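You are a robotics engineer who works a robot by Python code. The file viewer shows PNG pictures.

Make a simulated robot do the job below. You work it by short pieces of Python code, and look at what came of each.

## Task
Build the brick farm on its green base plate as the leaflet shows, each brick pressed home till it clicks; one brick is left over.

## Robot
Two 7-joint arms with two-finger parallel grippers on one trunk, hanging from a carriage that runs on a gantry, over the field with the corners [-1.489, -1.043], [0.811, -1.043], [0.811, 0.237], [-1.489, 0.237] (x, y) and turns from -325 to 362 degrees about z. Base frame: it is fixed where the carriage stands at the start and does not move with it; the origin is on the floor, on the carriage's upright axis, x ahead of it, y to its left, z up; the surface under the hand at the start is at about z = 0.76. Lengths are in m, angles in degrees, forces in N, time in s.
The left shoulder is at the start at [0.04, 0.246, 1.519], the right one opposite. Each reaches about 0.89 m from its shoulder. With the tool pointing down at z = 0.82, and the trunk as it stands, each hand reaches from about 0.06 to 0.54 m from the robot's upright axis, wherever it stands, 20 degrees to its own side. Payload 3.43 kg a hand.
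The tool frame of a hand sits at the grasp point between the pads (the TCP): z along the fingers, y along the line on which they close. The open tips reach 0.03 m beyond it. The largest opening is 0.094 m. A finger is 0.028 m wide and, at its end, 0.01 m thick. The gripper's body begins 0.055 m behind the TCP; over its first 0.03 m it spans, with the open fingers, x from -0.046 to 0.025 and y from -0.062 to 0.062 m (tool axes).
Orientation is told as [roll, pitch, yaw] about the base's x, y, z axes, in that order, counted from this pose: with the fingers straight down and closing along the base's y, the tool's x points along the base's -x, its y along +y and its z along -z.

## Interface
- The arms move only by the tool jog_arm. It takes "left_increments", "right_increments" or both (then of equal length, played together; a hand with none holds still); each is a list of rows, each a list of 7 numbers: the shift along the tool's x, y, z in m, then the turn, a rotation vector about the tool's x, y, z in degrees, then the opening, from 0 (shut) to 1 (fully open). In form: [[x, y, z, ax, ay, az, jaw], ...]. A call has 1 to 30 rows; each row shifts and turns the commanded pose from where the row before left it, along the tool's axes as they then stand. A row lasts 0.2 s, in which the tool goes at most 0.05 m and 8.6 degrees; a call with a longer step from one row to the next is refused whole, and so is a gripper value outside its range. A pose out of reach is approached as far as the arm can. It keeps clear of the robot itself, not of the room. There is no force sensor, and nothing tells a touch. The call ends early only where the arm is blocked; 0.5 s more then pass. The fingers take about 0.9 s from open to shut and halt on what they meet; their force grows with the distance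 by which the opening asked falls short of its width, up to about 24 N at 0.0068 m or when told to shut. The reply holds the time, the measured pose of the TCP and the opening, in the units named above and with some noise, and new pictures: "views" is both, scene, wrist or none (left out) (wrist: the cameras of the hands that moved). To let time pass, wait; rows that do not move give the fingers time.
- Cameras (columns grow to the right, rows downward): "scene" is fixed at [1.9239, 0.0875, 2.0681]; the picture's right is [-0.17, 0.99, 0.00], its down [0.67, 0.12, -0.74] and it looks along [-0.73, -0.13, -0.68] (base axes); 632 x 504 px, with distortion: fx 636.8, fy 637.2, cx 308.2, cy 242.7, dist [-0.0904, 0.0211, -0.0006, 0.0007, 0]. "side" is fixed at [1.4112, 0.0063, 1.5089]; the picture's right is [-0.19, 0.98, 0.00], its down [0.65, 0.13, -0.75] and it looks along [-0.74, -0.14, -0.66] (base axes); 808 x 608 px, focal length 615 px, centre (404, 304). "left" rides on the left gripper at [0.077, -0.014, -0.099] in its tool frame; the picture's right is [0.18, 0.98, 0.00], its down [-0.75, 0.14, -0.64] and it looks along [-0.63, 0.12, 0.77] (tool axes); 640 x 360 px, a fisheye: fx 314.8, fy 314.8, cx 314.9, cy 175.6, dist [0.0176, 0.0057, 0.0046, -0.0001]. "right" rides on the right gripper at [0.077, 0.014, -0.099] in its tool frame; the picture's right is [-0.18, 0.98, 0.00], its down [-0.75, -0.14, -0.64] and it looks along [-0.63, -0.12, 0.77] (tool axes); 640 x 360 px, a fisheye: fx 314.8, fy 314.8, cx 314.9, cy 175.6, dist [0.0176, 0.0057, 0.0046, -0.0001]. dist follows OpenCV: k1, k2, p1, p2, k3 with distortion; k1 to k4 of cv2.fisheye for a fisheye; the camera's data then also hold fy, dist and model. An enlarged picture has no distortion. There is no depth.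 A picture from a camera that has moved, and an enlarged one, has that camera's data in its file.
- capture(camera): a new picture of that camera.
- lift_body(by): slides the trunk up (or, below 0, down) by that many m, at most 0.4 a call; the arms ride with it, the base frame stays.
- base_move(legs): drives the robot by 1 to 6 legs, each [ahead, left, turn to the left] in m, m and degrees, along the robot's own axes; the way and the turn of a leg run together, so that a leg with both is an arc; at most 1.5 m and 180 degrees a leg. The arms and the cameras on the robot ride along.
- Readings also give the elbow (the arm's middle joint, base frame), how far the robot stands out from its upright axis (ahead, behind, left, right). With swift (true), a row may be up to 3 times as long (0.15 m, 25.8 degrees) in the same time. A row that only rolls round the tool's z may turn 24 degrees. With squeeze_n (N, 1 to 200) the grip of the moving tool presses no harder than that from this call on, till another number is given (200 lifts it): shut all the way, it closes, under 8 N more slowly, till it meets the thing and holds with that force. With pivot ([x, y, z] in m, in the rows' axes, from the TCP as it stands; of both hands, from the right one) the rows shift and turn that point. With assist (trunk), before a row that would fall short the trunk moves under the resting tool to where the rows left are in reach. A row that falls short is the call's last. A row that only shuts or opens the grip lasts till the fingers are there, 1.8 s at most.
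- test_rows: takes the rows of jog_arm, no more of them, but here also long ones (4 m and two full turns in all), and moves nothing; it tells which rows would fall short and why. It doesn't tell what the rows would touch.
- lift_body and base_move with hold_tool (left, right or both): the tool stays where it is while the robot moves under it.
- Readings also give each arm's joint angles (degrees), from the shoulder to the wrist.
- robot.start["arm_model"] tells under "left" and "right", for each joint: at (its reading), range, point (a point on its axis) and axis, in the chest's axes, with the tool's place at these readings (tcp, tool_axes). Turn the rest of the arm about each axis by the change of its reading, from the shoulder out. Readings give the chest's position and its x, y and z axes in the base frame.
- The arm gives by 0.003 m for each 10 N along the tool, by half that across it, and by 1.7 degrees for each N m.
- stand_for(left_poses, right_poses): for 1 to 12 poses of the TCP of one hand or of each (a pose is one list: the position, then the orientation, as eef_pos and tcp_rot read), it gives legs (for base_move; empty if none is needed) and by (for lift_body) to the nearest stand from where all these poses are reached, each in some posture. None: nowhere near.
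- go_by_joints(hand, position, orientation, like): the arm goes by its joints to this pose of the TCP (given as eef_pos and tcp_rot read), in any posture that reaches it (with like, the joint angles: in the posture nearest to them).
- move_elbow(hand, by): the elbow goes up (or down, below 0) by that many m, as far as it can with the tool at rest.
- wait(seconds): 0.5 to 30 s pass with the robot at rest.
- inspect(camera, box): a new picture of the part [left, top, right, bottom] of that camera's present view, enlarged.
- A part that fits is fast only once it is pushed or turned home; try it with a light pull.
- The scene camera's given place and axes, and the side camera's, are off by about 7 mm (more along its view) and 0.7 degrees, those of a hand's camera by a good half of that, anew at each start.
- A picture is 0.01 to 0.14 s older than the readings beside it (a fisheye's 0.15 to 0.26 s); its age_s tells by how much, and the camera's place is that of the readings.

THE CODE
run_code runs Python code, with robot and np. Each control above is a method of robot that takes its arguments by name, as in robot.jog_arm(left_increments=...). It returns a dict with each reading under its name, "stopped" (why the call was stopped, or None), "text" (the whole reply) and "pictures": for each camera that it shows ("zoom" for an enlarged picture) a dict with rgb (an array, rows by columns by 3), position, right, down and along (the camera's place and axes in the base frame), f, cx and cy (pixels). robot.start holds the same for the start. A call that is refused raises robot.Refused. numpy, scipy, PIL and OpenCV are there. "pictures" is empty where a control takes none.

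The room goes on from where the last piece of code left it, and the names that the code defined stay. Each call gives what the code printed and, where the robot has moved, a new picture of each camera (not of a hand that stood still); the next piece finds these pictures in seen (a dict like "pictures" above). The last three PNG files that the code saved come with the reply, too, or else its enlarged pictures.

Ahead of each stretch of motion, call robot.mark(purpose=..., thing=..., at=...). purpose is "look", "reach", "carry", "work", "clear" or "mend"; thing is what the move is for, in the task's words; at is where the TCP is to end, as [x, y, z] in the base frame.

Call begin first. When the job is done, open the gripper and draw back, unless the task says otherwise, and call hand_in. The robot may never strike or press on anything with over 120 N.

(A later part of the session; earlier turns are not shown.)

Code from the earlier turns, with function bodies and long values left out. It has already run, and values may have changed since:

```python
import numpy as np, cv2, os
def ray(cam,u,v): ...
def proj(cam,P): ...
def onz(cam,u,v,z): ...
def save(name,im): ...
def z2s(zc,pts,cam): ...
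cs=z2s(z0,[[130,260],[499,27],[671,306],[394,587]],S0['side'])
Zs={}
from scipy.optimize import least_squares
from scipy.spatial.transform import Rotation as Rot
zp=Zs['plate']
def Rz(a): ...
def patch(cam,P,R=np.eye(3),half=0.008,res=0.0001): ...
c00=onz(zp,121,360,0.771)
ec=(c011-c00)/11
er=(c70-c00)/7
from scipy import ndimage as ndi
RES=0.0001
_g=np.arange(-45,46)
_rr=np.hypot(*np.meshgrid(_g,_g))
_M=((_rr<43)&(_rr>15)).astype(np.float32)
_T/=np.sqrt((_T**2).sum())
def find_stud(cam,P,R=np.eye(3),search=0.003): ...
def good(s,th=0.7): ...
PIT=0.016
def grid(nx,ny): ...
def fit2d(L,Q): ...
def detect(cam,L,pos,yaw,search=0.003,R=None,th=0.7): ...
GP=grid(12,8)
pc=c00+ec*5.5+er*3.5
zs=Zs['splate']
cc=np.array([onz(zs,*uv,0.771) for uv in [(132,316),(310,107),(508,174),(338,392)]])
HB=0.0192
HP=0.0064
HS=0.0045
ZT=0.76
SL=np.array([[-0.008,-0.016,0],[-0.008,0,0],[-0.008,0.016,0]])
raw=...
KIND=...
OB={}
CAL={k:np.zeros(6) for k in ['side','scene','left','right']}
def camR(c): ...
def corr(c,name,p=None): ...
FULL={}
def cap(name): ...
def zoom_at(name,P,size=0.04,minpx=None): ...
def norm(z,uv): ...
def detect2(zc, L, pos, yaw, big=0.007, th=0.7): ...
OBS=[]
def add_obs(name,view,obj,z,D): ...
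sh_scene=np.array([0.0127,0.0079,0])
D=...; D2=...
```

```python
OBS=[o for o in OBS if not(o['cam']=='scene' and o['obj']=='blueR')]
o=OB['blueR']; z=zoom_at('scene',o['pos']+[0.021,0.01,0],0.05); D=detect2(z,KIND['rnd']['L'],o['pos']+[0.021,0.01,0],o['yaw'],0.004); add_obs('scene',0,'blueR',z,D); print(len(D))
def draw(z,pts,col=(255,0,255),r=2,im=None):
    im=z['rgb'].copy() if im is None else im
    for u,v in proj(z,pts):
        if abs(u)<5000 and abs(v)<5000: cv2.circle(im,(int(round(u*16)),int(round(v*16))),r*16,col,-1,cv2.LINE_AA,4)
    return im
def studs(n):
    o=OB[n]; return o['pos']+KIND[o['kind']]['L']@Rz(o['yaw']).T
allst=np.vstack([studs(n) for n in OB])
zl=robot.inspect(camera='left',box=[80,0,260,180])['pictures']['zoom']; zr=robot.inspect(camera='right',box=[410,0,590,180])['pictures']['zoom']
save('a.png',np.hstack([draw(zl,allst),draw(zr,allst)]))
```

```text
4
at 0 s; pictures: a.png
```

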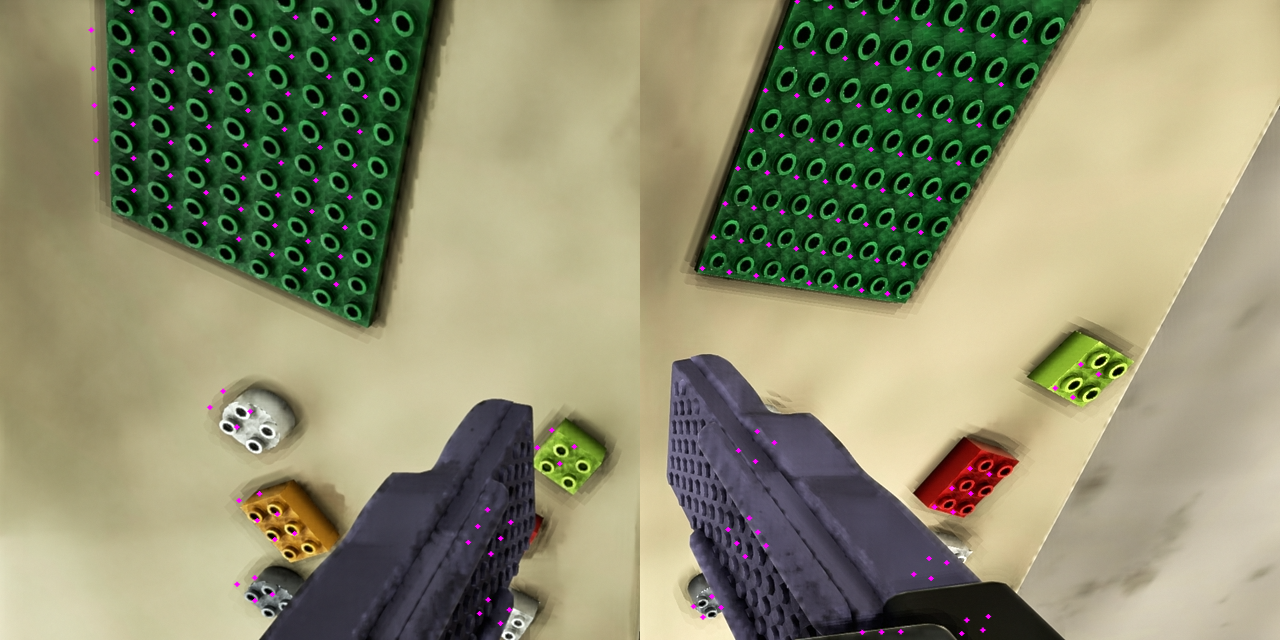

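```python
zt=OB['base']['pos'][2]
cl=OB['base']['pos']+Rz(OB['base']['yaw'])@[5.5*PIT,3.5*PIT,0]
shl=onz(zl,352,312,zt)-cl; shr=onz(zr,903-640,291,zt)-cl; print(shl,shr)
for name,zz,sh,obs in [('left',zl,shl,['base','whiteRB','or23','lime']),('right',zr,shr,['base','lime','redD'])]:
    for n in obs:
        o=OB[n]; D=detect2(zz,KIND[o['kind']]['L'],o['pos']+sh,o['yaw'],0.006); add_obs(name,0,n,zz,D)
        print(name,n,len(D),np.round(np.mean([d['Q']-o['pos']-Rz(o['yaw'])@d['l'] for d in D],0)*1000,1) if D else None)
GEO=dict(ZT=0.76,HB=0.0192,HP=0.0064,PIT=0.016)
def ba(verbose=True):
    global ZT
    names=sorted({o['obj'] for o in OBS}); views=sorted({(o['cam'],o['view']) for o in OBS if o['cam'] in('left','right')})
    cams=list(CAL)
    x0=np.r_[np.concatenate([CAL[c] for c in cams]),GEO['ZT'],GEO['HB']-GEO['HP'],np.concatenate([[*OB[n]['pos'][:2],np.radians(OB[n]['yaw'])] for n in names]),np.zeros(6*len(views))]
    io=26; iv=io+3*len(names)
    def res(x,per=False):
        out=[];pp=[]
        for o in OBS:
            p=x[6*cams.index(o['cam']):][:6].copy()
            if o['cam'] in('left','right'): p+=x[iv+6*views.index((o['cam'],o['view'])):][:6]
            C=o['C']+o['R']@p[:3]; R=o['R']@Rot.from_rotvec(p[3:]).as_matrix()
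            q=x[io+3*names.index(o['obj']):][:3]; z=x[24]+HP+HS+(x[25] if KIND[OB[o['obj']]['kind']]['h']>0.01 else 0)
            P=o['L']@Rz(np.degrees(q[2])).T+[q[0],q[1],z]; c=(P-C)@R
            e=(c[:,:2]/c[:,2:]-o['xy'])*c[:,2:]
            pp.append(np.sqrt((e**2).mean())); out.append((e/{'scene':0.0002,'side':0.00012}.get(o['cam'],0.00015)).ravel())
        for i,c in enumerate(cams):
            s=[0.005]*3+[np.radians(0.5)]*3 if c in('side','scene') else [0.0025]*3+[np.radians(0.3)]*3
            out.append(x[6*i:6*i+6]/s)
        out.append([(x[24]-0.76)/0.004,(x[25]-0.0128)/0.001])
        out.append((x[iv:].reshape(-1,6)/([0.0004]*3+[np.radians(0.06)]*3)).ravel())
        return pp if per else np.concatenate(out)
    s=least_squares(res,x0,x_scale=0.001,loss='soft_l1',f_scale=3.0); x=s.x
    sd=np.sqrt(np.diag(np.linalg.inv(s.jac.T@s.jac)))
    for i,c in enumerate(cams):
        CAL[c]=x[6*i:6*i+6].copy()
        if verbose: print(c,np.round(CAL[c][:3]*1000,2),np.round(np.degrees(CAL[c][3:]),3),'sd',np.round(sd[6*i:6*i+3]*1000,2))
    GEO['ZT']=ZT=x[24]
    print('ZT',x[24],sd[24],'dH',x[25],sd[25])
    for i,n in enumerate(names):
        q=x[io+3*i:][:3]
        if not OB[n].get('moved'): OB[n]['pos']=np.array([q[0],q[1],ZT+KIND[OB[n]['kind']]['h']+HS]); OB[n]['yaw']=np.degrees(q[2])
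        if verbose: print(n,np.round(q[:2],4),round(np.degrees(q[2]),2),np.round(sd[io+3*i:][:2]*1000,2))
    pp=res(x,True); print('rms mm',{c:np.round(1000*np.array([p for p,o in zip(pp,OBS) if o['cam']==c]),2).tolist() for c in cams})
    print('views',{v:np.round(np.r_[x[iv+6*i:][:3]*1000,np.degrees(x[iv+6*i+3:][:3])],2).tolist() for i,v in enumerate(views)})
ba()
```

```text
[0.01415446 0.00604413 0.        ] [0.00038228 0.00879255 0.        ]
left base 64 [14.1  6.5  0. ]
left whiteRB 4 [12.   6.7  0. ]
left or23 6 [11.5  6.4  0. ]
left lime 4 [13.1  5.4  0. ]
right base 60 [-1.5  9.8  0. ]
right lime 4 [ 0.2 10.8  0. ]
right redD 6 [-0.2  9.6  0. ]
side [ 1.77 -1.01 -1.  ] [-0.238  0.045  0.382] sd [2.32 1.92 1.69]
scene [-2.12 -3.74 -1.48] [0.043 0.003 0.037] sd [3.24 2.   1.74]
left [ 2.59 -2.95 -4.17] [ 0.295 -0.432  0.136] sd [1.8  1.73 1.94]
right [-0.48  2.65  7.47] [-0.231 -0.112 -0.102] sd [1.73 1.78 2.04]
ZT 0.7603717852329553 0.0017404059878722948 dH 0.01265386511551164 7.085181727091588e-05
base [ 0.4927 -0.1992] -18.02 [1.88 1.74]
blue23 [ 0.8838 -0.0428] 93.91 [1.88 1.72]
blueR [ 0.0321 -0.0932] 109.94 [1.91 2.25]
brownR [ 0.1181 -0.1123] 71.84 [1.9  2.13]
greyRA [ 0.8129 -0.2622] 121.38 [1.9  1.69]
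greyRB [ 0.9368 -0.2314] 100.39 [1.89 1.75]
lime [ 0.6635 -0.0538] 57.0 [1.87 1.68]
or22 [ 0.9514 -0.0419] 92.14 [1.88 1.76]
or23 [ 0.7476 -0.2384] 118.08 [1.9  1.68]
redA [ 0.2152 -0.1902] 96.62 [1.9 2. ]
redB [ 0.2602 -0.1001] 91.42 [1.89 1.95]
redC [ 0.2536 -0.0391] 90.48 [1.89 1.96]
redD [ 0.7344 -0.0972] 63.56 [1.87 1.67]
redE [ 0.9603 -0.0913] 88.53 [1.87 1.77]
rplate [ 1.0261 -0.1187] 112.53 [1.87 1.82]
slA [ 0.1821 -0.063 ] -73.57 [1.9  2.04]
slB [ 0.2926 -0.1667] 98.03 [1.89 1.91]
slC [ 0.4034 -0.0576] -74.53 [1.88 1.8 ]
slD [ 0.8776 -0.1185] -10.18 [1.87 1.72]
white22 [ 0.8044 -0.0977] 63.82 [1.87 1.69]
whiteRA [ 0.3277 -0.056 ] 98.11 [1.89 1.87]
whiteRB [ 0.6721 -0.2411] 49.0 [1.9  1.67]
wplate [ 0.0959 -0.2602] 109.04 [1.91 2.16]
rms mm {'side': [0.04, 0.02, 0.02, 0.05, 0.04, 0.05, 0.04, 0.03, 0.02, 0.05, 0.03, 0.03, 0.04, 0.04, 0.03, 0.02, 0.01, 0.03, 0.03, 0.03, 0.03, 0.02, 0.04], 'scene': [0.08, 0.06, 0.09, 0.08, 0.1, 0.08, 0.08, 0.04, 0.08, 0.05, 0.05, 0.11, 0.07, 0.07, 0.04, 0.03, 0.05, 0.03, 0.06, 0.07, 0.03, 0.06, 0.09], 'left': [0.03, 0.04, 0.04, 0.04], 'right': [0.05, 0.03, 0.05]}
views {('left', 0): [0.06, -0.07, -0.09, 0.01, -0.02, 0.01], ('right', 0): [-0.01, 0.06, 0.14, -0.01, -0.0, -0.0]}
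at 0 s; pictures: none, as the robot has not moved
```

```python
R0=np.diag([-1.,1,-1])
def toolR(rpy): return Rot.from_euler('xyz',rpy,degrees=True).as_matrix()@R0
def tri(rays):
    A=np.zeros((3,3));b=np.zeros(3)
    for o,d in rays: M=np.eye(3)-np.outer(d,d);A+=M;b+=M@o
    return np.linalg.solve(A,b)
sd_=corr(FULL['side'],'side'); sc_=corr(FULL['scene'],'scene')
print('leaf BL',onz(sd_,*cs[3],0.763),'BR',onz(sd_,*cs[2],0.763))
print('TL',tri([ray(sd_,*cs[0]),ray(sc_,119,211)]))
st=robot.start
ims=[]
for h in ['left','right']:
    p=np.array(st[h+'_eef_pos']);R=toolR(st[h+'_tcp_rot']);w=st[h+'_width']
    row=[]
    for s in(-1,1):
        pts=np.array([[x,s*(w/2+y),z] for x in(-0.014,0,0.014) for y in(0,0.01) for z in(0.03,0.02)])@R.T+p
        z=zoom_at(h,pts.mean(0),0.02)
        row.append(draw(corr(z,h),pts,r=3,im=draw(z,pts,(0,255,255),r=2)))
    ims.append(np.hstack(row))
save('a.png',np.vstack(ims))
row=[]
for h in ['left','right']:
    p=np.array(st[h+'_eef_pos']);R=toolR(st[h+'_tcp_rot']);w=st[h+'_width']
    pts=np.array([[x,s*(w/2+y),z] for x in(-0.014,0.014) for y in(0,0.01) for z in(0.03,) for s in(-1,1)])@R.T+p
    z=zoom_at('side',pts.mean(0),0.03); row.append(draw(corr(z,'side'),pts,r=2))
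save('b.png',np.hstack(row))
print(st['left_eef_pos'],st['left_tcp_rot'])
```

```text
leaf BL [ 0.80667385 -0.46702672  0.763     ] BR [ 0.40271744 -0.36191347  0.763     ]
TL [ 0.76767149 -0.61172315  1.02591231]
[0.4961, 0.0472, 1.0897] [0.0, -0.1, 0.0]
at 0 s; pictures: a.png, b.png
```

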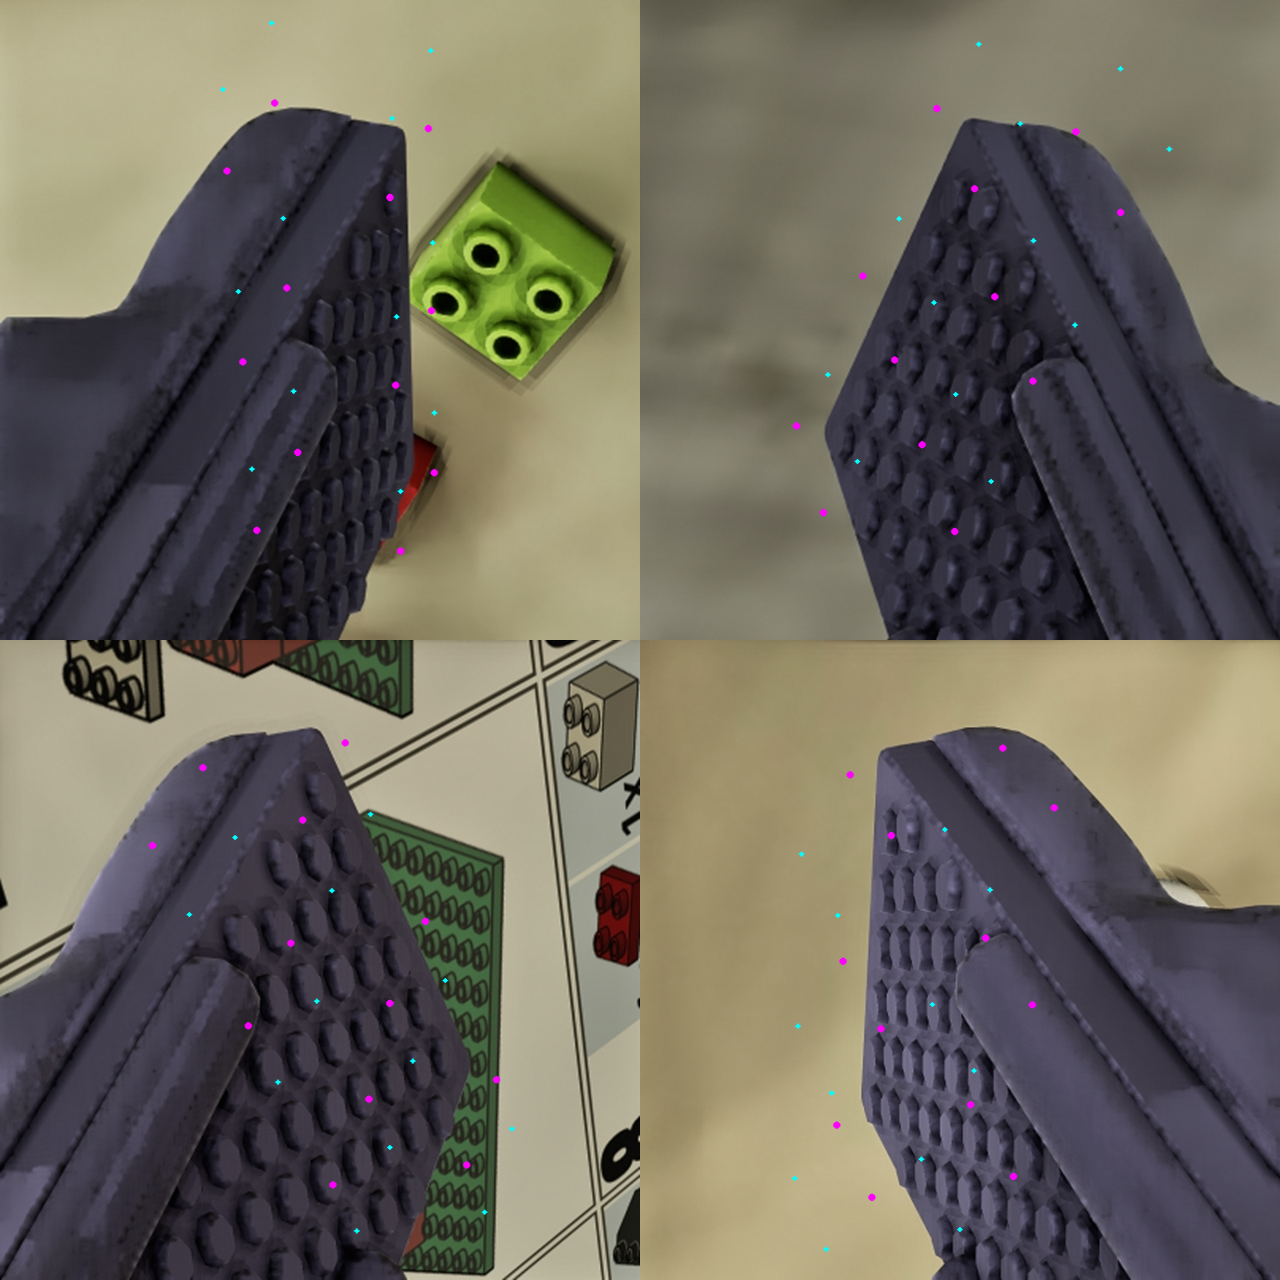

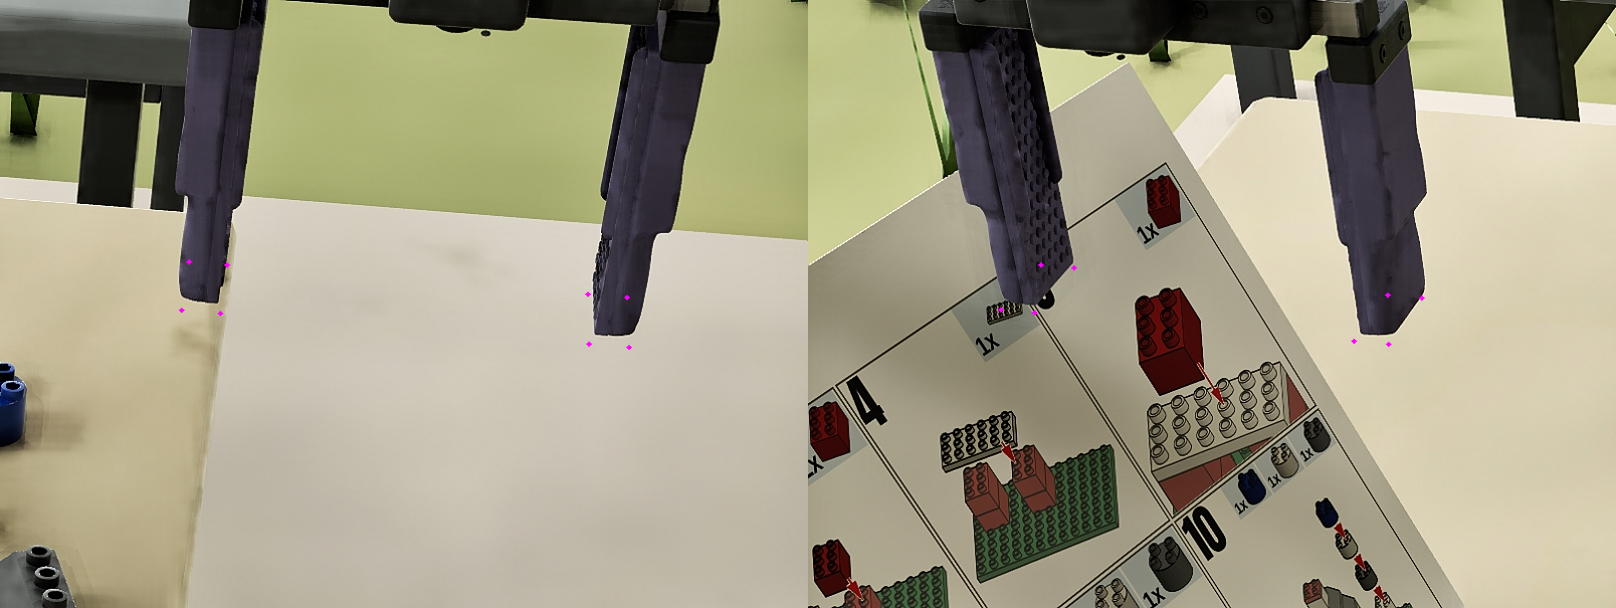

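```python
AM=robot.start['arm_model']
def fk(h,q):
    m=AM[h]; R=np.eye(3); t=np.zeros(3); pts=[]
    for i in range(7):
        p=np.array(m['point'][i]); pts.append(R@p+t)
        Ri=Rot.from_rotvec(np.radians(q[i]-m['at'][i])*np.array(m['axis'][i])).as_matrix()
        t=R@(p-Ri@p)+t; R=R@Ri
    return R@np.array(m['tcp'])+t, R@np.array(m['tool_axes']).T, pts
def ik(h,pos,Rt,stand):
    x,y,hd,zc=stand; Rb=Rz(hd); p=Rb.T@(np.array(pos)-[x,y,zc]); Rr=Rb.T@Rt
    rg=np.array(AM[h]['range']); q0=np.array(AM[h]['at'])
    best=None
    for d7 in(0,100,-100):
        def f(q):
            P,R,_=fk(h,q); return np.r_[(P-p)*1000,Rot.from_matrix(R@Rr.T).as_rotvec()*300,0.3*((q-rg.mean(1))/(np.ptp(rg,axis=1)/2))**3]
        qq=q0.copy(); qq[6]+=d7
        s=least_squares(f,qq,bounds=(rg[:,0],rg[:,1]),max_nfev=60)
        if best is None or s.cost<best.cost: best=s
    return best.x,np.linalg.norm(best.fun[:6])
# name, hand, col centre, row centre, bottom height above plate top, yaw in the plate frame
PLAN=[('redD','left',1.5,2,0,0),('redB','right',5.5,2,0,0),('redE','left',1.5,2,HB,0),('redC','right',5.5,2,HB,0),
('wplate','right',3.5,2,2*HB,0),('redA','right',3.5,2,2*HB+HP,0),
('slD','left',1.5,2,2*HB+HP,0),('slC','right',5.5,2,2*HB+HP,180),('slB','right',2.5,2,3*HB+HP,0),('slA','right',4.5,2,3*HB+HP,180),
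('white22','left',3.5,2.5,4*HB+HP,0),('rplate','left',3.5,2.5,5*HB+HP,0),
('greyRA','left',9.5,1.5,0,0),('whiteRA','right',9.5,1.5,HB,0),('greyRB','left',9.5,1.5,2*HB,0),('whiteRB','left',9.5,1.5,3*HB,0),('blueR','right',9.5,1.5,4*HB,0),
('or23','left',6,6.5,0,90),('or22','left',0.5,6.5,0,0),('brownR','right',10.5,6.5,0,0),('lime','left',10.5,6.5,HB,0)]
TG={n:dict(hand=h,loc=np.array([(5.5-c)*PIT,(r-3.5)*PIT,zb+KIND[OB[n]['kind']]['h']]),yaw=a,zb=zb) for n,h,c,r,zb,a in PLAN}
def tgt(n): return OB['base']['pos']+Rz(OB['base']['yaw'])@TG[n]['loc']
def outline(n,m=40):
    o=OB[n]; nx,ny=KIND[o['kind']]['n']; t=np.linspace(-1,1,m)
    if o['kind']=='rnd': P=0.016*np.c_[np.cos(t*np.pi),np.sin(t*np.pi),0*t]
    else: P=np.vstack([np.c_[t,s+0*t,0*t] for s in(-1,1)]+[np.c_[s+0*t,t,0*t] for s in(-1,1)])*[nx*0.008,ny*0.008,0]
    return P@Rz(o['yaw']).T+o['pos']
def clearance(n,yaw,opening,gone=()):
    best=(9,None)
    for m in OB:
        if m==n or m in gone or OB[m].get('moved'): continue
        P=np.abs((outline(m)-OB[n]['pos'])@Rz(yaw))
        d=np.hypot(np.maximum(P[:,0]-0.014,0),np.maximum(P[:,1]-opening/2-0.012,0)).min()
        if d<best[0]: best=(round(d*1000,1),m) if False else (d,m)
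    return round(best[0]*1000,1),best[1]
stand=(0.50,0.17,-90,1.38); gone=[]
for n,h,*_ in PLAN:
    o=OB[n]; nx,ny=KIND[o['kind']]['n']
    q1,e1=ik(h,[*o['pos'][:2],0.79],toolR([0,0,-90]),stand); q3,e3=ik(h,[*o['pos'][:2],0.93],toolR([0,0,-90]),stand); T=tgt(n); q2,e2=ik(h,T+[0,0,0.01],toolR([0,0,-90]),stand)
    print(n,h,round(o['yaw']),clearance(n,o['yaw'],ny*PIT+0.012,gone),clearance(n,o['yaw']+90,nx*PIT+0.012,gone),np.round(q1).astype(int),round(e1+e3,1),np.round(q3[[3,5]]),np.round(T,3),np.round(q2).astype(int),round(e2,1)); gone.append(n)
```

```text
redD left 64 (np.float64(5.0), 'white22') (np.float64(32.9), 'white22') [-24   6   2 106 -42 -80  43] 0.0 [ 131. -105.] [ 0.546 -0.242  0.79 ] [  9   0 -25  77 -40 -84  64] 0.0
redB right 91 (np.float64(17.6), 'slA') (np.float64(10.8), 'redC') [-24   5   3 106 -39 -81  38] 0.0 [ 131. -104.] [ 0.485 -0.222  0.79 ] [  9  -1 -30  78 -38 -85  68] 0.0
redE left 89 (np.float64(5.0), 'rplate') (np.float64(0.0), 'or22') [-10  -3  49  95 -51 -83   2] 0.0 [ 119. -109.] [ 0.546 -0.242  0.81 ] [  6  -2 -23  82 -31 -89  54] 0.0
redC right 90 (np.float64(7.1), 'slA') (np.float64(30.2), 'slA') [-32  14   0 112 -47 -74  53] 0.0 [138. -98.] [ 0.485 -0.222  0.81 ] [  5  -3 -29  83 -25 -89  54] 0.0
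wplate right 109 (np.float64(66.7), 'redA') (np.float64(70.5), 'brownR') [  7  10  23  74 -46 -81  22] 0.0 [ 100. -107.] [ 0.516 -0.232  0.816] [  9  -5 -31  78 -28 -89  59] 0.0
redA right 97 (np.float64(13.6), 'slB') (np.float64(41.2), 'slB') [ -8   3  12  93 -45 -84  33] 0.0 [ 117. -108.] [ 0.516 -0.232  0.835] [  7  -5 -37  83   5 -93  32] 0.0
slD left -10 (np.float64(15.0), 'blue23') (np.float64(22.5), 'white22') [-15  -2  32  99 -50 -82  18] 0.0 [ 123. -108.] [ 0.546 -0.242  0.835] [  5  -2 -32  88  17 -93  15] 0.0
slC right -75 (np.float64(15.5), 'whiteRA') (np.float64(20.0), 'base') [-17  17 -33 106 -33 -82  68] 0.0 [ 130. -104.] [ 0.485 -0.222  0.835] [  5  -2 -37  88  15 -93  22] 0.0
slB right 98 (np.float64(60.4), 'base') (np.float64(63.5), 'whiteRA') [-12   4  -2  98 -38 -84  41] 0.0 [ 121. -107.] [ 0.531 -0.237  0.854] [ 10  -7 -40  83  13 -95  27] 0.0
slA right -74 (np.float64(20.6), 'brownR') (np.float64(45.4), 'brownR') [-27   2  20 107 -55 -77  37] 0.0 [ 134. -102.] [ 0.5   -0.227  0.854] [  7  -3 -40  89  20 -96  20] 0.0
white22 left 64 (np.float64(44.5), 'blue23') (np.float64(31.8), 'blue23') [-22   1  18 105 -50 -80  34] 0.0 [ 130. -106.] [ 0.518 -0.224  0.874] [   7    0  -40   94   24 -100   17] 0.0
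rplate left 113 (np.float64(65.0), 'or22') (np.float64(47.8), 'or22') [ -3   4  52  84 -47 -83  -5] 0.0 [ 109. -108.] [ 0.518 -0.224  0.88 ] [   7    0  -40   95   24 -101   17] 0.0
greyRA left 121 (np.float64(22.9), 'or23') (np.float64(7.0), 'or23') [  3   5  12  81 -38 -84  25] 0.0 [ 105. -108.] [ 0.422 -0.21   0.79 ] [ 16  -8 -42  66 -35 -82  77] 0.0
whiteRA right 98 (np.float64(72.5), 'base') (np.float64(77.7), 'base') [-26  15 -16 110 -31 -79  52] 0.0 [ 135. -101.] [ 0.422 -0.21   0.81 ] [ -2   1 -28  92   8 -90  20] 0.0
greyRB left 100 (np.float64(125.7), 'or23') (np.float64(137.2), 'or22') [  3   8  30  78 -42 -83  11] 0.0 [ 103. -108.] [ 0.422 -0.21   0.829] [ 10  -9 -40  77 -14 -90  55] 0.0
whiteRB left 49 (np.float64(18.7), 'or23') (np.float64(17.8), 'or23') [  2   4  -8  84 -41 -84  49] 0.0 [ 108. -108.] [ 0.422 -0.21   0.848] [ 10  -9 -44  80   4 -94  41] 0.0
blueR right 110 (np.float64(36.3), 'brownR') (np.float64(45.8), 'brownR') [ -9  -3  49  94 -50 -83   1] 0.0 [ 118. -109.] [ 0.422 -0.21   0.867] [   1    4  -35  101   25 -100   10] 0.0
or23 left 118 (np.float64(119.4), 'base') (np.float64(124.4), 'base') [ -1   3   4  87 -36 -84  32] 0.0 [ 110. -108.] [ 0.5   -0.151  0.79 ] [ -1   2 -38  89 -19 -87  58] 0.0
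or22 left 92 (np.float64(9.1), 'blue23') (np.float64(29.1), 'blue23') [-15  -7  53 100 -56 -81   2] 0.0 [ 125. -108.] [ 0.584 -0.178  0.79 ] [ -4   4 -23  93 -31 -87  54] 0.0
brownR right 72 (np.float64(253.1), 'base') (np.float64(273.0), 'base') [-15  -3  34  99 -51 -82  17] 0.0 [ 124. -108.] [ 0.431 -0.129  0.79 ] [-10   7 -30  99 -25 -87  55] 0.0
lime left 57 (np.float64(114.4), 'base') (np.float64(94.4), 'base') [-25  16 -19 110 -33 -79  56] 0.0 [ 134. -103.] [ 0.431 -0.129  0.81 ] [  2  -2 -50  87  -3 -90  53] 0.0
at 0 s; pictures: none, as the robot has not moved
```

```python
WMAX=0.094
LAST=dict(robot.start)
CMD={}
def meas(h): return np.array(LAST[h+'_eef_pos'],float),toolR(LAST[h+'_tcp_rot'])
def sync(h):
    p,R=meas(h); CMD[h]=dict(p=p,R=R,j=CMD.get(h,{}).get('j',1.0))
for h in('left','right'): sync(h)
def yaw_of(R): 
    M=R@R0; return np.degrees(np.arctan2(M[1,0],M[0,0]))
def wrap(a,m=360): return (a+m/2)%m-m/2
def smooth(t): t=np.clip(t,0,1); return t*t*(3-2*t)
def curve(pts,rad=0.04):
    pts=[np.array(p,float) for p in pts]; pts=[p for i,p in enumerate(pts) if i==0 or np.linalg.norm(p-pts[i-1])>1e-7]
    if len(pts)==1: return np.array([pts[0],pts[0]])
    out=[pts[0]]
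    for i in range(1,len(pts)-1):
        a,b,c=pts[i-1:i+2]; la,lc=np.linalg.norm(a-b),np.linalg.norm(c-b)
        ra=min(rad,la*(0.7 if i==1 else 0.5)); rc=min(rad,lc*(0.7 if i==len(pts)-2 else 0.5))
        A=b+(a-b)/la*ra; C=b+(c-b)/lc*rc
        for t in np.linspace(0,1,20): out.append((1-t)**2*A+2*t*(1-t)*b+t*t*C)
    out.append(pts[-1]); return np.array(out)
def trap(n,ramp):
    v=np.minimum(1,np.minimum(np.arange(1,n+1),np.arange(n,0,-1))/(ramp+1.)); return np.cumsum(v)/v.sum()
def plan(start,via,R1=None,j1=None,vmax=0.042,rot=(0,1),jaw=(0,1),n=None,rad=0.04,ramp=2,dyaw=None):
    C=curve([start['p']]+list(via),rad); s=np.r_[0,np.cumsum(np.linalg.norm(np.diff(C,axis=0),axis=1))]
    R1=start['R'] if R1 is None else R1; j1=start['j'] if j1 is None else j1
    dy=wrap(yaw_of(R1)-yaw_of(start['R'])) if dyaw is None else dyaw
    rv=Rot.from_matrix((Rz(dy)@start['R']).T@R1).as_rotvec(); ang=np.hypot(dy,np.degrees(np.linalg.norm(rv)))
    N=n or 1
    while True:
        u=trap(N,ramp); i0=int(round(rot[0]*N)); i1=max(i0+1,int(round(rot[1]*N))); w=np.ones(N); w[:i0]=0
        if i0<N: w[i0:i1]=trap(min(i1,N)-i0,1)
        w[-1]=1
        if np.diff(np.r_[0,u]).max()*s[-1]<=vmax and np.diff(np.r_[0,w]).max()*ang<=8.3: break
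        N+=1
    out=[]
    for k in range(N):
        p=np.array([np.interp(u[k]*s[-1],s,C[:,i]) for i in range(3)])
        jj=np.clip(((k+1)/N-jaw[0])/(jaw[1]-jaw[0]),0,1)
        out.append(dict(p=p,R=Rz(dy*w[k])@start['R']@Rot.from_rotvec(rv*w[k]).as_matrix(),j=start['j']+(j1-start['j'])*jj))
    return out
def rows_of(start,path):
    rows=[];c=start
    for q in path:
        rows.append([*(c['R'].T@(q['p']-c['p'])),*np.degrees(Rot.from_matrix(c['R'].T@q['R']).as_rotvec()),float(np.clip(q['j'],0,1))]); c=q
    return [[float(round(x,7)) for x in r] for r in rows]
LOG=[]
def report(h):
    p,R=meas(h); c=CMD[h]
    print(h,'t',LAST['time_s'],'pos',p,'rot',LAST[h+'_tcp_rot'],'w',LAST[h+'_width'],'meas-cmd mm',np.round((p-c['p'])*1000,1),'deg',np.round(np.degrees(Rot.from_matrix(R@c['R'].T).as_rotvec()),2),'q',LAST[h+'_joint angles'])
def go(paths,**kw):
    global LAST
    N=max(len(p) for p in paths.values())
    paths={h:p+[p[-1]]*(N-len(p)) for h,p in paths.items()}
    for k in range(0,N,30):
        args={h+'_increments':rows_of(CMD[h],p[k:k+30]) for h,p in paths.items()}
        LAST=robot.jog_arm(**args,**kw)
        if LAST['stopped']:
            print('STOPPED',LAST['stopped'],LAST['text']); raise RuntimeError('stopped')
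        for h,p in paths.items(): CMD[h]=dict(p[k:k+30][-1])
    for h in paths: report(h); LOG.append((h,dict(CMD[h]),meas(h),LAST[h+'_width']))
def test(paths):
    N=max(len(p) for p in paths.values()); paths={h:p+[p[-1]]*(N-len(p)) for h,p in paths.items()}
    r=robot.test_rows(**{h+'_increments':rows_of(CMD[h],p[:30]) for h,p in paths.items()}); print(N,r['text'])
ST=np.array([0.50,0.17,0]); DZ=-0.13
def rel(P): return Rz(90)@(np.array(P)-ST)-[0,0,DZ]
pl=rel([*OB['redD']['pos'][:2],0.875]); pr=rel([*OB['redB']['pos'][:2],0.875])
P0={'left':plan(CMD['left'],[pl],toolR([0,0,OB['redD']['yaw']-90+90]),0.046/WMAX),'right':plan(CMD['right'],[pr],toolR([0,0,OB['redB']['yaw']-180+90]),0.062/WMAX,n=10)}
print(pl,pr,[len(p) for p in P0.values()]); test(P0)
r=robot.stand_for(left_poses=[[1.026,-0.119,0.79,0,0,-90],[0.42,-0.21,0.79,0,0,-108]],right_poses=[[0.03,-0.09,0.79,0,0,-90],[0.53,-0.24,0.85,0,0,-18]]); print(r)
```

```text
[0.26719594 0.23436298 1.005     ] [ 0.27010487 -0.23976916  1.005     ] [10, 10]
10 right hand would fall short: row 5, 6, 7, 8, 9 (row 5: the arm would meet the robot's body; short by 0.029 m and 0.0 degrees; another posture of the arm reaches the last pose; with assist the robot looks for a place from which the rows are in reach)
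{'stopped': None, 'text': 'legs: [[0.45, -0.15, 0.0], [0.0, 0.0, -30.0]]\nby: -0.2', 'legs': [[0.45, -0.15, 0.0], [0.0, 0.0, -30.0]], 'by': -0.2, 'pictures': {}}
at 0 s; pictures: scene, side
```

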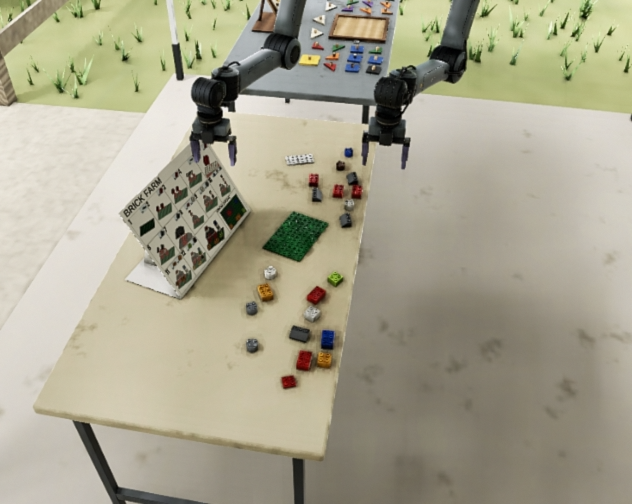

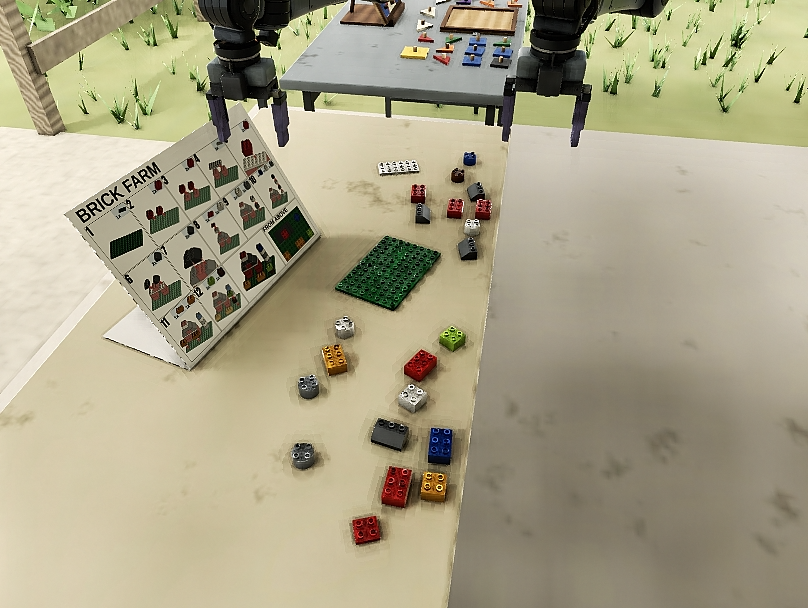

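```python
Rr=toolR([0,0,1.4])
for lab,via,n in [('slow',[pr],18),('out',[[0.28,-0.40,1.01],pr],12),('far',[[0.32,-0.24,1.005]],10),('y',[[0.29,-0.30,1.005]],10),('hi',[[0.30,-0.26,1.04]],10),('redC',[[0.21,-0.246,0.93]],14),('redC2',[[0.25,-0.246,0.93]],14),('front',[[0.45,-0.25,1.02],pr],12)]:
    print(lab,end=': '); test({'right':plan(CMD['right'],via,Rr,0.66,n=n)})
for lab,via,n in [('lime',[[0.224,0.164,0.93]],14),('or22',[[0.21,0.45,0.93]],14)]:
    print(lab,end=': '); test({'left':plan(CMD['left'],via,toolR([0,0,0]),0.66,n=n)})
```

```text
slow: 18 right hand would fall short: row 9, 10, 11, 12, 13, 14, 15, 16, 17 (row 9: the arm would meet the robot's body; short by 0.018 m and 0.0 degrees; another posture of the arm reaches the last pose; with assist the robot looks for a place from which the rows are in reach)
out: 12 every row is in reach
far: 10 right hand would fall short: row 6, 7, 8, 9, 10 (row 6: the arm would meet the robot's body; short by 0.031 m and 0.0 degrees; another posture of the arm reaches the last pose; with assist the robot looks for a place from which the rows are in reach)
y: 10 every row is in reach
hi: 10 right hand would fall short: row 4, 5, 6, 7, 8, 9, 10 (row 4: the arm would meet the robot's body; short by 0.011 m and 0.0 degrees; another posture of the arm reaches the last pose; with assist the robot looks for a place from which the rows are in reach)
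redC: 14 every row is in reach
redC2: 14 every row is in reach
front: 12 right hand would fall short: row 6, 7, 8, 9, 10, 11, 12 (row 6: the arm would meet the robot's body; short by 0.033 m and 0.0 degrees; another posture of the arm reaches the last pose; with assist the robot looks for a place from which the rows are in reach)
lime: 14 every row is in reach
or22: 15 every row is in reach
at 0 s; pictures: scene, side
```

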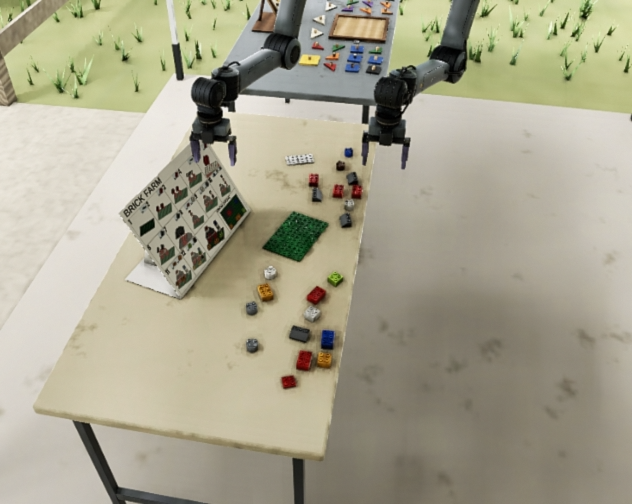

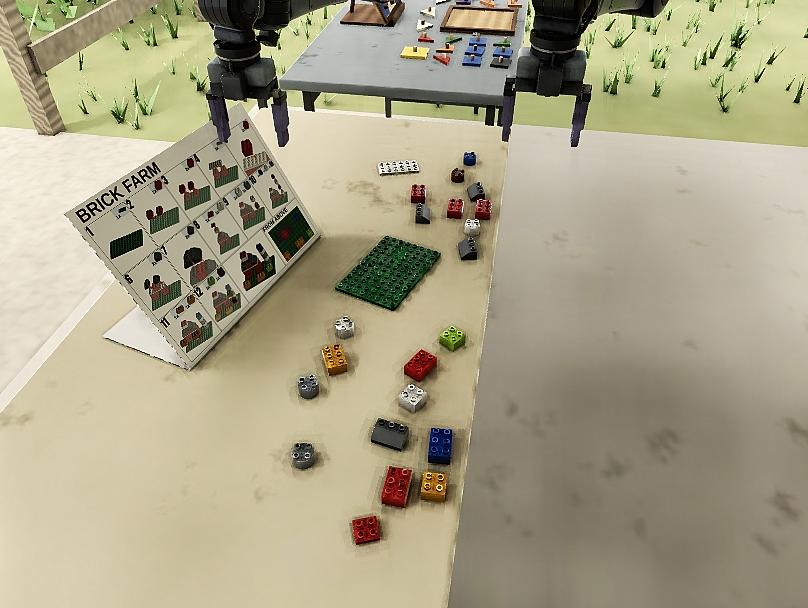

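```python
cases=[('left',[0.422,-0.21,0.797],-198),('left',[0.422,-0.21,0.93],-198),('left',[1.026,-0.119,0.79],-67),('left',[0.66,-0.054,0.87],-123),('left',[0.52,-0.22,0.94],-108),('left',[0.75,-0.15,0.92],-108),('left',[0.95,-0.04,0.87],-90),
('right',[0.096,-0.26,0.79],-70),('right',[0.254,-0.039,0.79],-90),('right',[0.254,-0.039,0.88],-90),('right',[0.40,-0.058,0.88],-75),('right',[0.516,-0.232,0.82],-18),('right',[0.52,-0.232,0.93],-18),('right',[0.3,-0.17,0.92],-60),('right',[0.03,-0.093,0.79],-70)]
for stand in[(0.50,0.17,-90,1.39),(0.50,0.13,-90,1.45),(0.50,0.10,-90,1.48),(0.50,0.08,-90,1.52)]:
    print(stand)
    for h,p,a in cases:
        q,e=ik(h,p,toolR([0,0,a]),stand); print('  ',h,p,np.round(q).astype(int),round(e,1))
```

```text
(0.5, 0.17, -90, 1.39)
   left [0.422, -0.21, 0.797] [ 17  -8 -44  63 -36 -78 -29] 0.0
   left [0.422, -0.21, 0.93] [  13   -8  -49   89   19 -103  -77] 0.0
   left [1.026, -0.119, 0.79] [ -4   5  50  82 -44 -81  17] 0.0
   left [0.66, -0.054, 0.87] [-24  20 -36 122  39 -91 -31] 0.0
   left [0.52, -0.22, 0.94] [   8    1  -41  101   22 -107    2] 0.0
   left [0.75, -0.15, 0.92] [ -16   12  -12  121   32 -104  -33] 0.0
   left [0.95, -0.04, 0.87] [-19  -6  31 114  48 -96 -80] 0.0
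   right [0.096, -0.26, 0.79] [  7  11  20  72 -45 -79   3] 0.0
   right [0.254, -0.039, 0.79] [-32  15  -2 110 -41 -73  50] 0.0
   right [0.254, -0.039, 0.88] [-39   6  -7 128  22 -89 -12] 0.0
   right [0.4, -0.058, 0.88] [-18  20 -42 121  19 -95  12] 0.0
   right [0.516, -0.232, 0.82] [ 13  -4 -32  73 -40 -85   0] 0.0
   right [0.52, -0.232, 0.93] [  12   -3  -44   93   23 -105  -51] 0.0
   right [0.3, -0.17, 0.92] [ -13    8  -15  118   16 -104  -29] 0.0
   right [0.03, -0.093, 0.79] [-10   0  47  91 -52 -80 -15] 0.0
(0.5, 0.13, -90, 1.45)
   left [0.422, -0.21, 0.797] [ 17  -6 -54  56 -29 -68 -28] 0.0
   left [0.422, -0.21, 0.93] [  6  -6 -49  87   8 -95 -67] 0.0
   left [1.026, -0.119, 0.79] [-12  14  39  72 -46 -64  29] 0.0
   left [0.66, -0.054, 0.87] [-29  22 -24 115 -32 -78  30] 0.0
   left [0.52, -0.22, 0.94] [  1   3 -43  99  22 -98   3] 0.0
   left [0.75, -0.15, 0.92] [-23   7 -12 116  40 -92 -45] 0.0
   left [0.95, -0.04, 0.87] [-15 -14  62 105 -58 -82  -4] 0.0
   right [0.096, -0.26, 0.79] [  2  15  13  67 -39 -67   3] 0.0
   right [0.254, -0.039, 0.79] [-34  22 -14 102 -21 -62  43] 0.0
   right [0.254, -0.039, 0.88] [-39  17  -1 119 -49 -73  59] 0.0
   right [0.4, -0.058, 0.88] [-21  21 -35 113 -35 -83  59] 0.0
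   right [0.516, -0.232, 0.82] [ 14   1 -44  68 -38 -74   8] 0.0
   right [0.52, -0.232, 0.93] [  4  -2 -44  91  18 -96 -46] 0.0
   right [0.3, -0.17, 0.92] [-20   8 -18 114  26 -93 -37] 0.0
   right [0.03, -0.093, 0.79] [-19   9  35  83 -45 -64 -10] 0.0
(0.5, 0.1, -90, 1.48)
   left [0.422, -0.21, 0.797] [ 16  -6 -58  53 -24 -64 -28] 0.0
   left [0.422, -0.21, 0.93] [  3  -4 -49  86  -3 -91 -55] 0.0
   left [1.026, -0.119, 0.79] [-15  16  35  68 -42 -57  28] 0.0
   left [0.66, -0.054, 0.87] [-22  34 -39 111 -28 -70  43] 0.0
   left [0.52, -0.22, 0.94] [ -3   4 -44  99  20 -94   7] 0.0
   left [0.75, -0.15, 0.92] [-29   0  -7 114  38 -85 -49] 0.0
   left [0.95, -0.04, 0.87] [-32   3  42 100 -62 -64  22] 0.0
   right [0.096, -0.26, 0.79] [ -1  18   7  64 -38 -60   7] 0.0
   right [0.254, -0.039, 0.79] [-32  29 -25  97 -16 -55  50] 0.0
   right [0.254, -0.039, 0.88] [-40  31 -14 116 -31 -65  60] 0.0
   right [0.4, -0.058, 0.88] [-15  29 -48 109 -31 -76  69] 0.0
   right [0.516, -0.232, 0.82] [ 12   2 -49  66 -31 -69   6] 0.0
   right [0.52, -0.232, 0.93] [  0   0 -44  91   8 -92 -36] 0.0
   right [0.3, -0.17, 0.92] [-24   6 -18 112  35 -87 -46] 0.0
   right [0.03, -0.093, 0.79] [-22  10  32  79 -39 -58 -13] 0.0
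(0.5, 0.08, -90, 1.52)
   left [0.422, -0.21, 0.797] [ 18  -9 -65  41 -22 -55 -24] 0.0
   left [0.422, -0.21, 0.93] [  7  -2 -50  78 -36 -83 -23] 0.0
   left [1.026, -0.119, 0.79] [-15  19  29  59 -37 -48  27] 0.0
   left [0.66, -0.054, 0.87] [-17  37 -51 104 -18 -64  42] 0.0
   left [0.52, -0.22, 0.94] [ -4   5 -37  94 -26 -87  45] 0.0
   left [0.75, -0.15, 0.92] [-27  16  -2 107 -51 -73  41] 0.0
   left [0.95, -0.04, 0.87] [-42  24  20  94 -47 -46  37] 0.0
   right [0.096, -0.26, 0.79] [ -1  17   7  57 -29 -54  -2] 0.0
   right [0.254, -0.039, 0.79] [-34  20 -20  88  -8 -50  33] 0.0
   right [0.254, -0.039, 0.88] [-43  25 -15 109 -15 -60  41] 0.0
   right [0.4, -0.058, 0.88] [-15  29 -56 103 -10 -71  55] 0.0
   right [0.516, -0.232, 0.82] [ 15   2 -58  58 -29 -61  11] 0.0
   right [0.52, -0.232, 0.93] [  3   2 -41  84 -37 -84   6] 0.0
   right [0.3, -0.17, 0.92] [-24  12  -9 106 -37 -78  20] 0.0
   right [0.03, -0.093, 0.79] [-23  15  24  70 -34 -48 -11] 0.0
at 0 s; pictures: none, as the robot has not moved
```

```python
ST=np.array([0.50,0.13,0]); DZ=-0.07
pl=rel([*OB['redD']['pos'][:2],0.875]); pr=rel([*OB['redB']['pos'][:2],0.875])
P0={'left':plan(CMD['left'],[pl],toolR([0,0,OB['redD']['yaw']]),0.048/WMAX,n=12),'right':plan(CMD['right'],[pr],toolR([0,0,OB['redB']['yaw']-90]),0.062/WMAX,n=12)}
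r=robot.test_rows(**{h+'_increments':rows_of(CMD[h],p) for h,p in P0.items()}); print(r)
if 'every row is in reach' in r['text'] and 'short' not in r['text']:
    robot.mark(purpose='reach',thing='first two red 2x3 bricks',at=[float(OB['redD']['pos'][0]),float(OB['redD']['pos'][1]),0.875])
    go(P0)
    LAST=robot.base_move(legs=[[np.pi/4*(0.5-0.13),np.pi/4*(0.5+0.13),-90]]); print(LAST['text'])
```

```text
{'stopped': None, 'text': 'every row is in reach', 'every row is in reach': '', 'pictures': {}}
left t 2.9 pos [0.2257 0.2341 0.9443] rot [0.3, 0.0, 63.6] w 0.0485 meas-cmd mm [-1.5 -0.3 -0.7] deg [0.13 0.27 0.04] q [-32.6, -0.1, -8.3, 114.4, 31.4, -81.0, 39.4]
right t 2.9 pos [ 0.2315 -0.2416  0.9446] rot [-0.1, 0.1, 1.3] w 0.0621 meas-cmd mm [ 1.4 -1.8 -0.4] deg [-0.1   0.1  -0.12] q [-33.7, 1.1, -2.2, 115.2, 3.5, -81.6, -2.3]
time_s: 7.1
left_eef_pos: [0.7461, -0.0785, 0.944]
left_tcp_rot: [0.0, 0.2, -25.5]
left_width: 0.0485
left_joint angles: [-32.8, -1.0, -7.5, 114.4, 30.8, -80.6, 38.8]
left_elbow: [0.7446, 0.2653, 1.2169]
right_eef_pos: [0.2714, -0.0914, 0.9462]
right_tcp_rot: [-0.2, 0.1, -87.7]
right_width: 0.0621
right_joint angles: [-33.7, 1.1, -2.2, 115.2, 3.5, -81.6, -2.3]
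right_elbow: [0.2559, 0.262, 1.2207]
trunk travel left (down, up): [-0.752, 0.029]
robot x, y, heading: [0.5113, 0.1437, -89.0]
stands out: [0.28, 0.187, 0.304, 0.306]
chest position: [0.5086, 0.1438, 1.519]
chest axes: [[0.0185, -0.9998, 0.0], [0.9998, 0.0185, -0.0003], [0.0003, 0.0, 1.0]]
cut short: leg 1
at 7 s; pictures: scene, right, left, side
```

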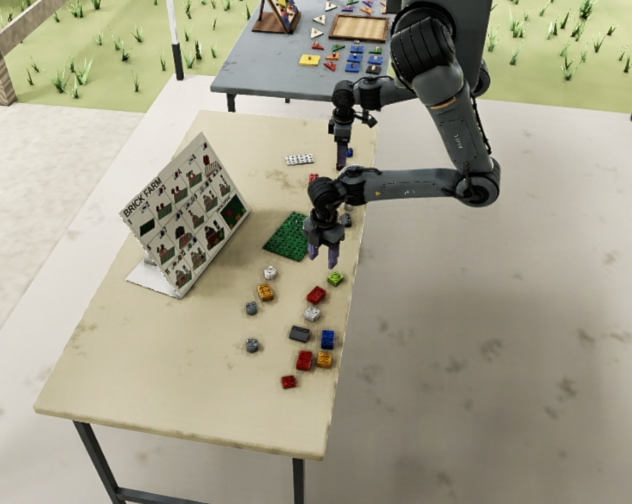

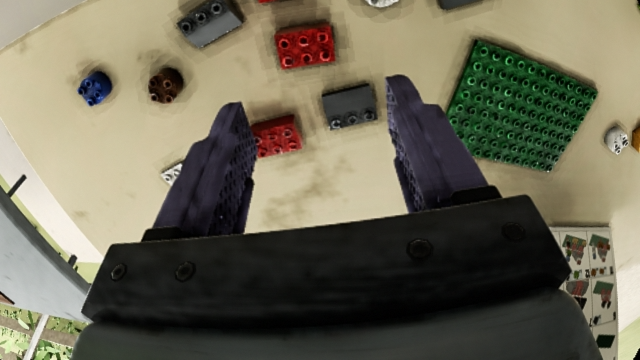

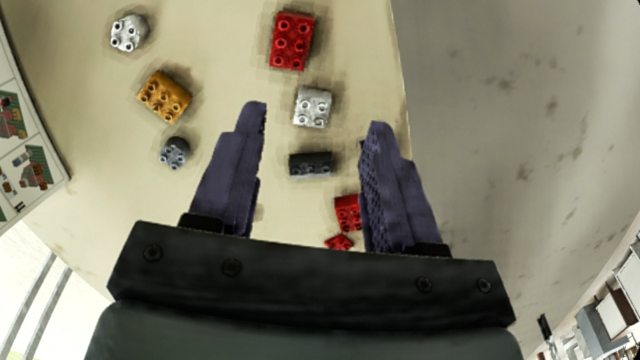

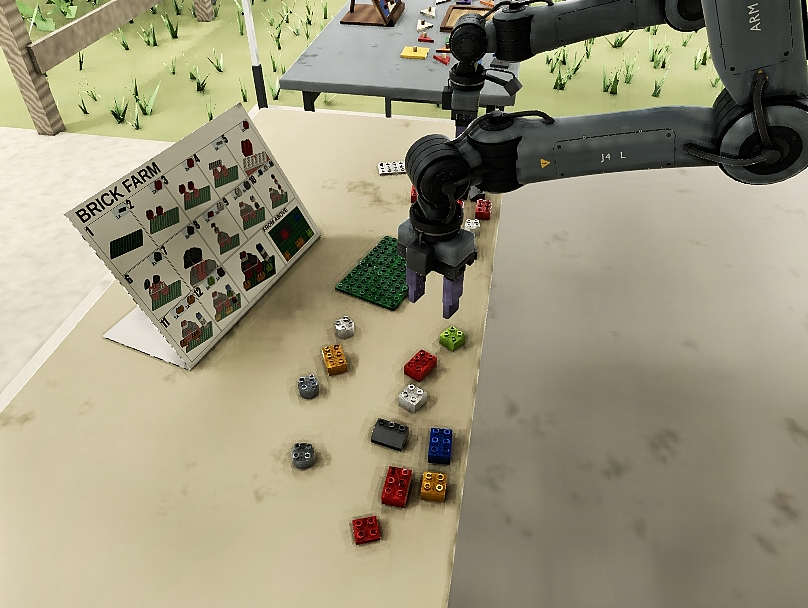

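```python
for h in('left','right'):
    for src,lab in((robot.start,'start'),(LAST,'now')):
        c=robot.start['pictures'][h] if lab=='start' else cap(h)
        p=np.array(src[h+'_eef_pos']);R=toolR(src[h+'_tcp_rot'])
        print(h,lab,np.round(R.T@(c['position']-p),4),np.round(R.T@camR(c),4).T.tolist())
    print(seen[h]['position'],FULL[h]['position'])
VIEW=[0]
def visible_obs(h,names,big=0.006,add=True,th=0.75):
    VIEW[0]+=1; cap(h); out={}
    for n in names:
        o=OB[n]; c=corr(FULL[h],h); uv=proj(c,o['pos'])[0]
        if not(-20<uv[0]<660 and -20<uv[1]<380) or (o['pos']-c['position'])@c['along']<0.45*np.linalg.norm(o['pos']-c['position']): continue
        z=zoom_at(h,o['pos'],{'base':0.10,'wplate':0.055}.get(n,0.033))
        if z is None: continue
        L=KIND[o['kind']]['L']; D=detect2(corr(z,h),L,o['pos'],o['yaw'],big,th=th)
        if len(D)>=min(3,len(L)):
            if add: add_obs(h,VIEW[0],n,z,D)
            out[n]=D; print(h,n,len(D),np.round(np.mean([d['Q']-o['pos']-Rz(o['yaw'])@d['l'] for d in D],0)*1000,1))
    return out
visible_obs('left',OB); visible_obs('right',OB); 
```

```text
left start [ 0.077  -0.0159 -0.101 ] [[0.185, 0.9827, -0.0003], [-0.7538, 0.1417, -0.6417], [-0.6306, 0.1189, 0.767]]
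left now [ 0.0753 -0.0152 -0.0994] [[0.1855, 0.9826, -0.0003], [-0.7526, 0.1419, -0.643], [-0.6318, 0.1195, 0.7659]]
[ 0.6719 -0.06    1.0437] [ 0.6719 -0.06    1.0437]
right start [ 0.0775  0.0143 -0.1001] [[-0.1834, 0.983, 0.0007], [-0.7539, -0.1402, -0.6419], [-0.6309, -0.1183, 0.7668]]
right now [ 0.0771  0.0151 -0.0999] [[-0.1835, 0.983, 0.0007], [-0.7548, -0.1405, -0.6407], [-0.6297, -0.1181, 0.7678]]
[ 0.2837 -0.0139  1.0462] [ 0.2837 -0.0139  1.0462]
left whiteRB 4 [-0.6  1.4  0. ]
left or23 6 [-0.9  1.6  0. ]
left greyRA 4 [-1.2  1.9  0. ]
left redD 6 [-1.  1.  0.]
left white22 4 [-1.3  1.1  0. ]
left slD 3 [-1.6  1.2  0. ]
left redE 6 [-2.2  1.2  0. ]
left rplate 3 [-2.8  1.4  0. ]
right blueR 4 [-0.4  1.8  0. ]
right brownR 4 [0.2 1.8 0. ]
right redA 6 [0.6 1.7 0. ]
right redB 6 [0.6 1.9 0. ]
right redC 3 [0.6 2.  0. ]
right slA 3 [0.4 2.  0. ]
right slB 3 [0.8 1.9 0. ]
right whiteRB 4 [-0.2  2.6  0. ]
right base 92 [0.5 2.2 0. ]
at 7 s; pictures: 125_zoom.png, 126_zoom.png, 127_zoom.png
```

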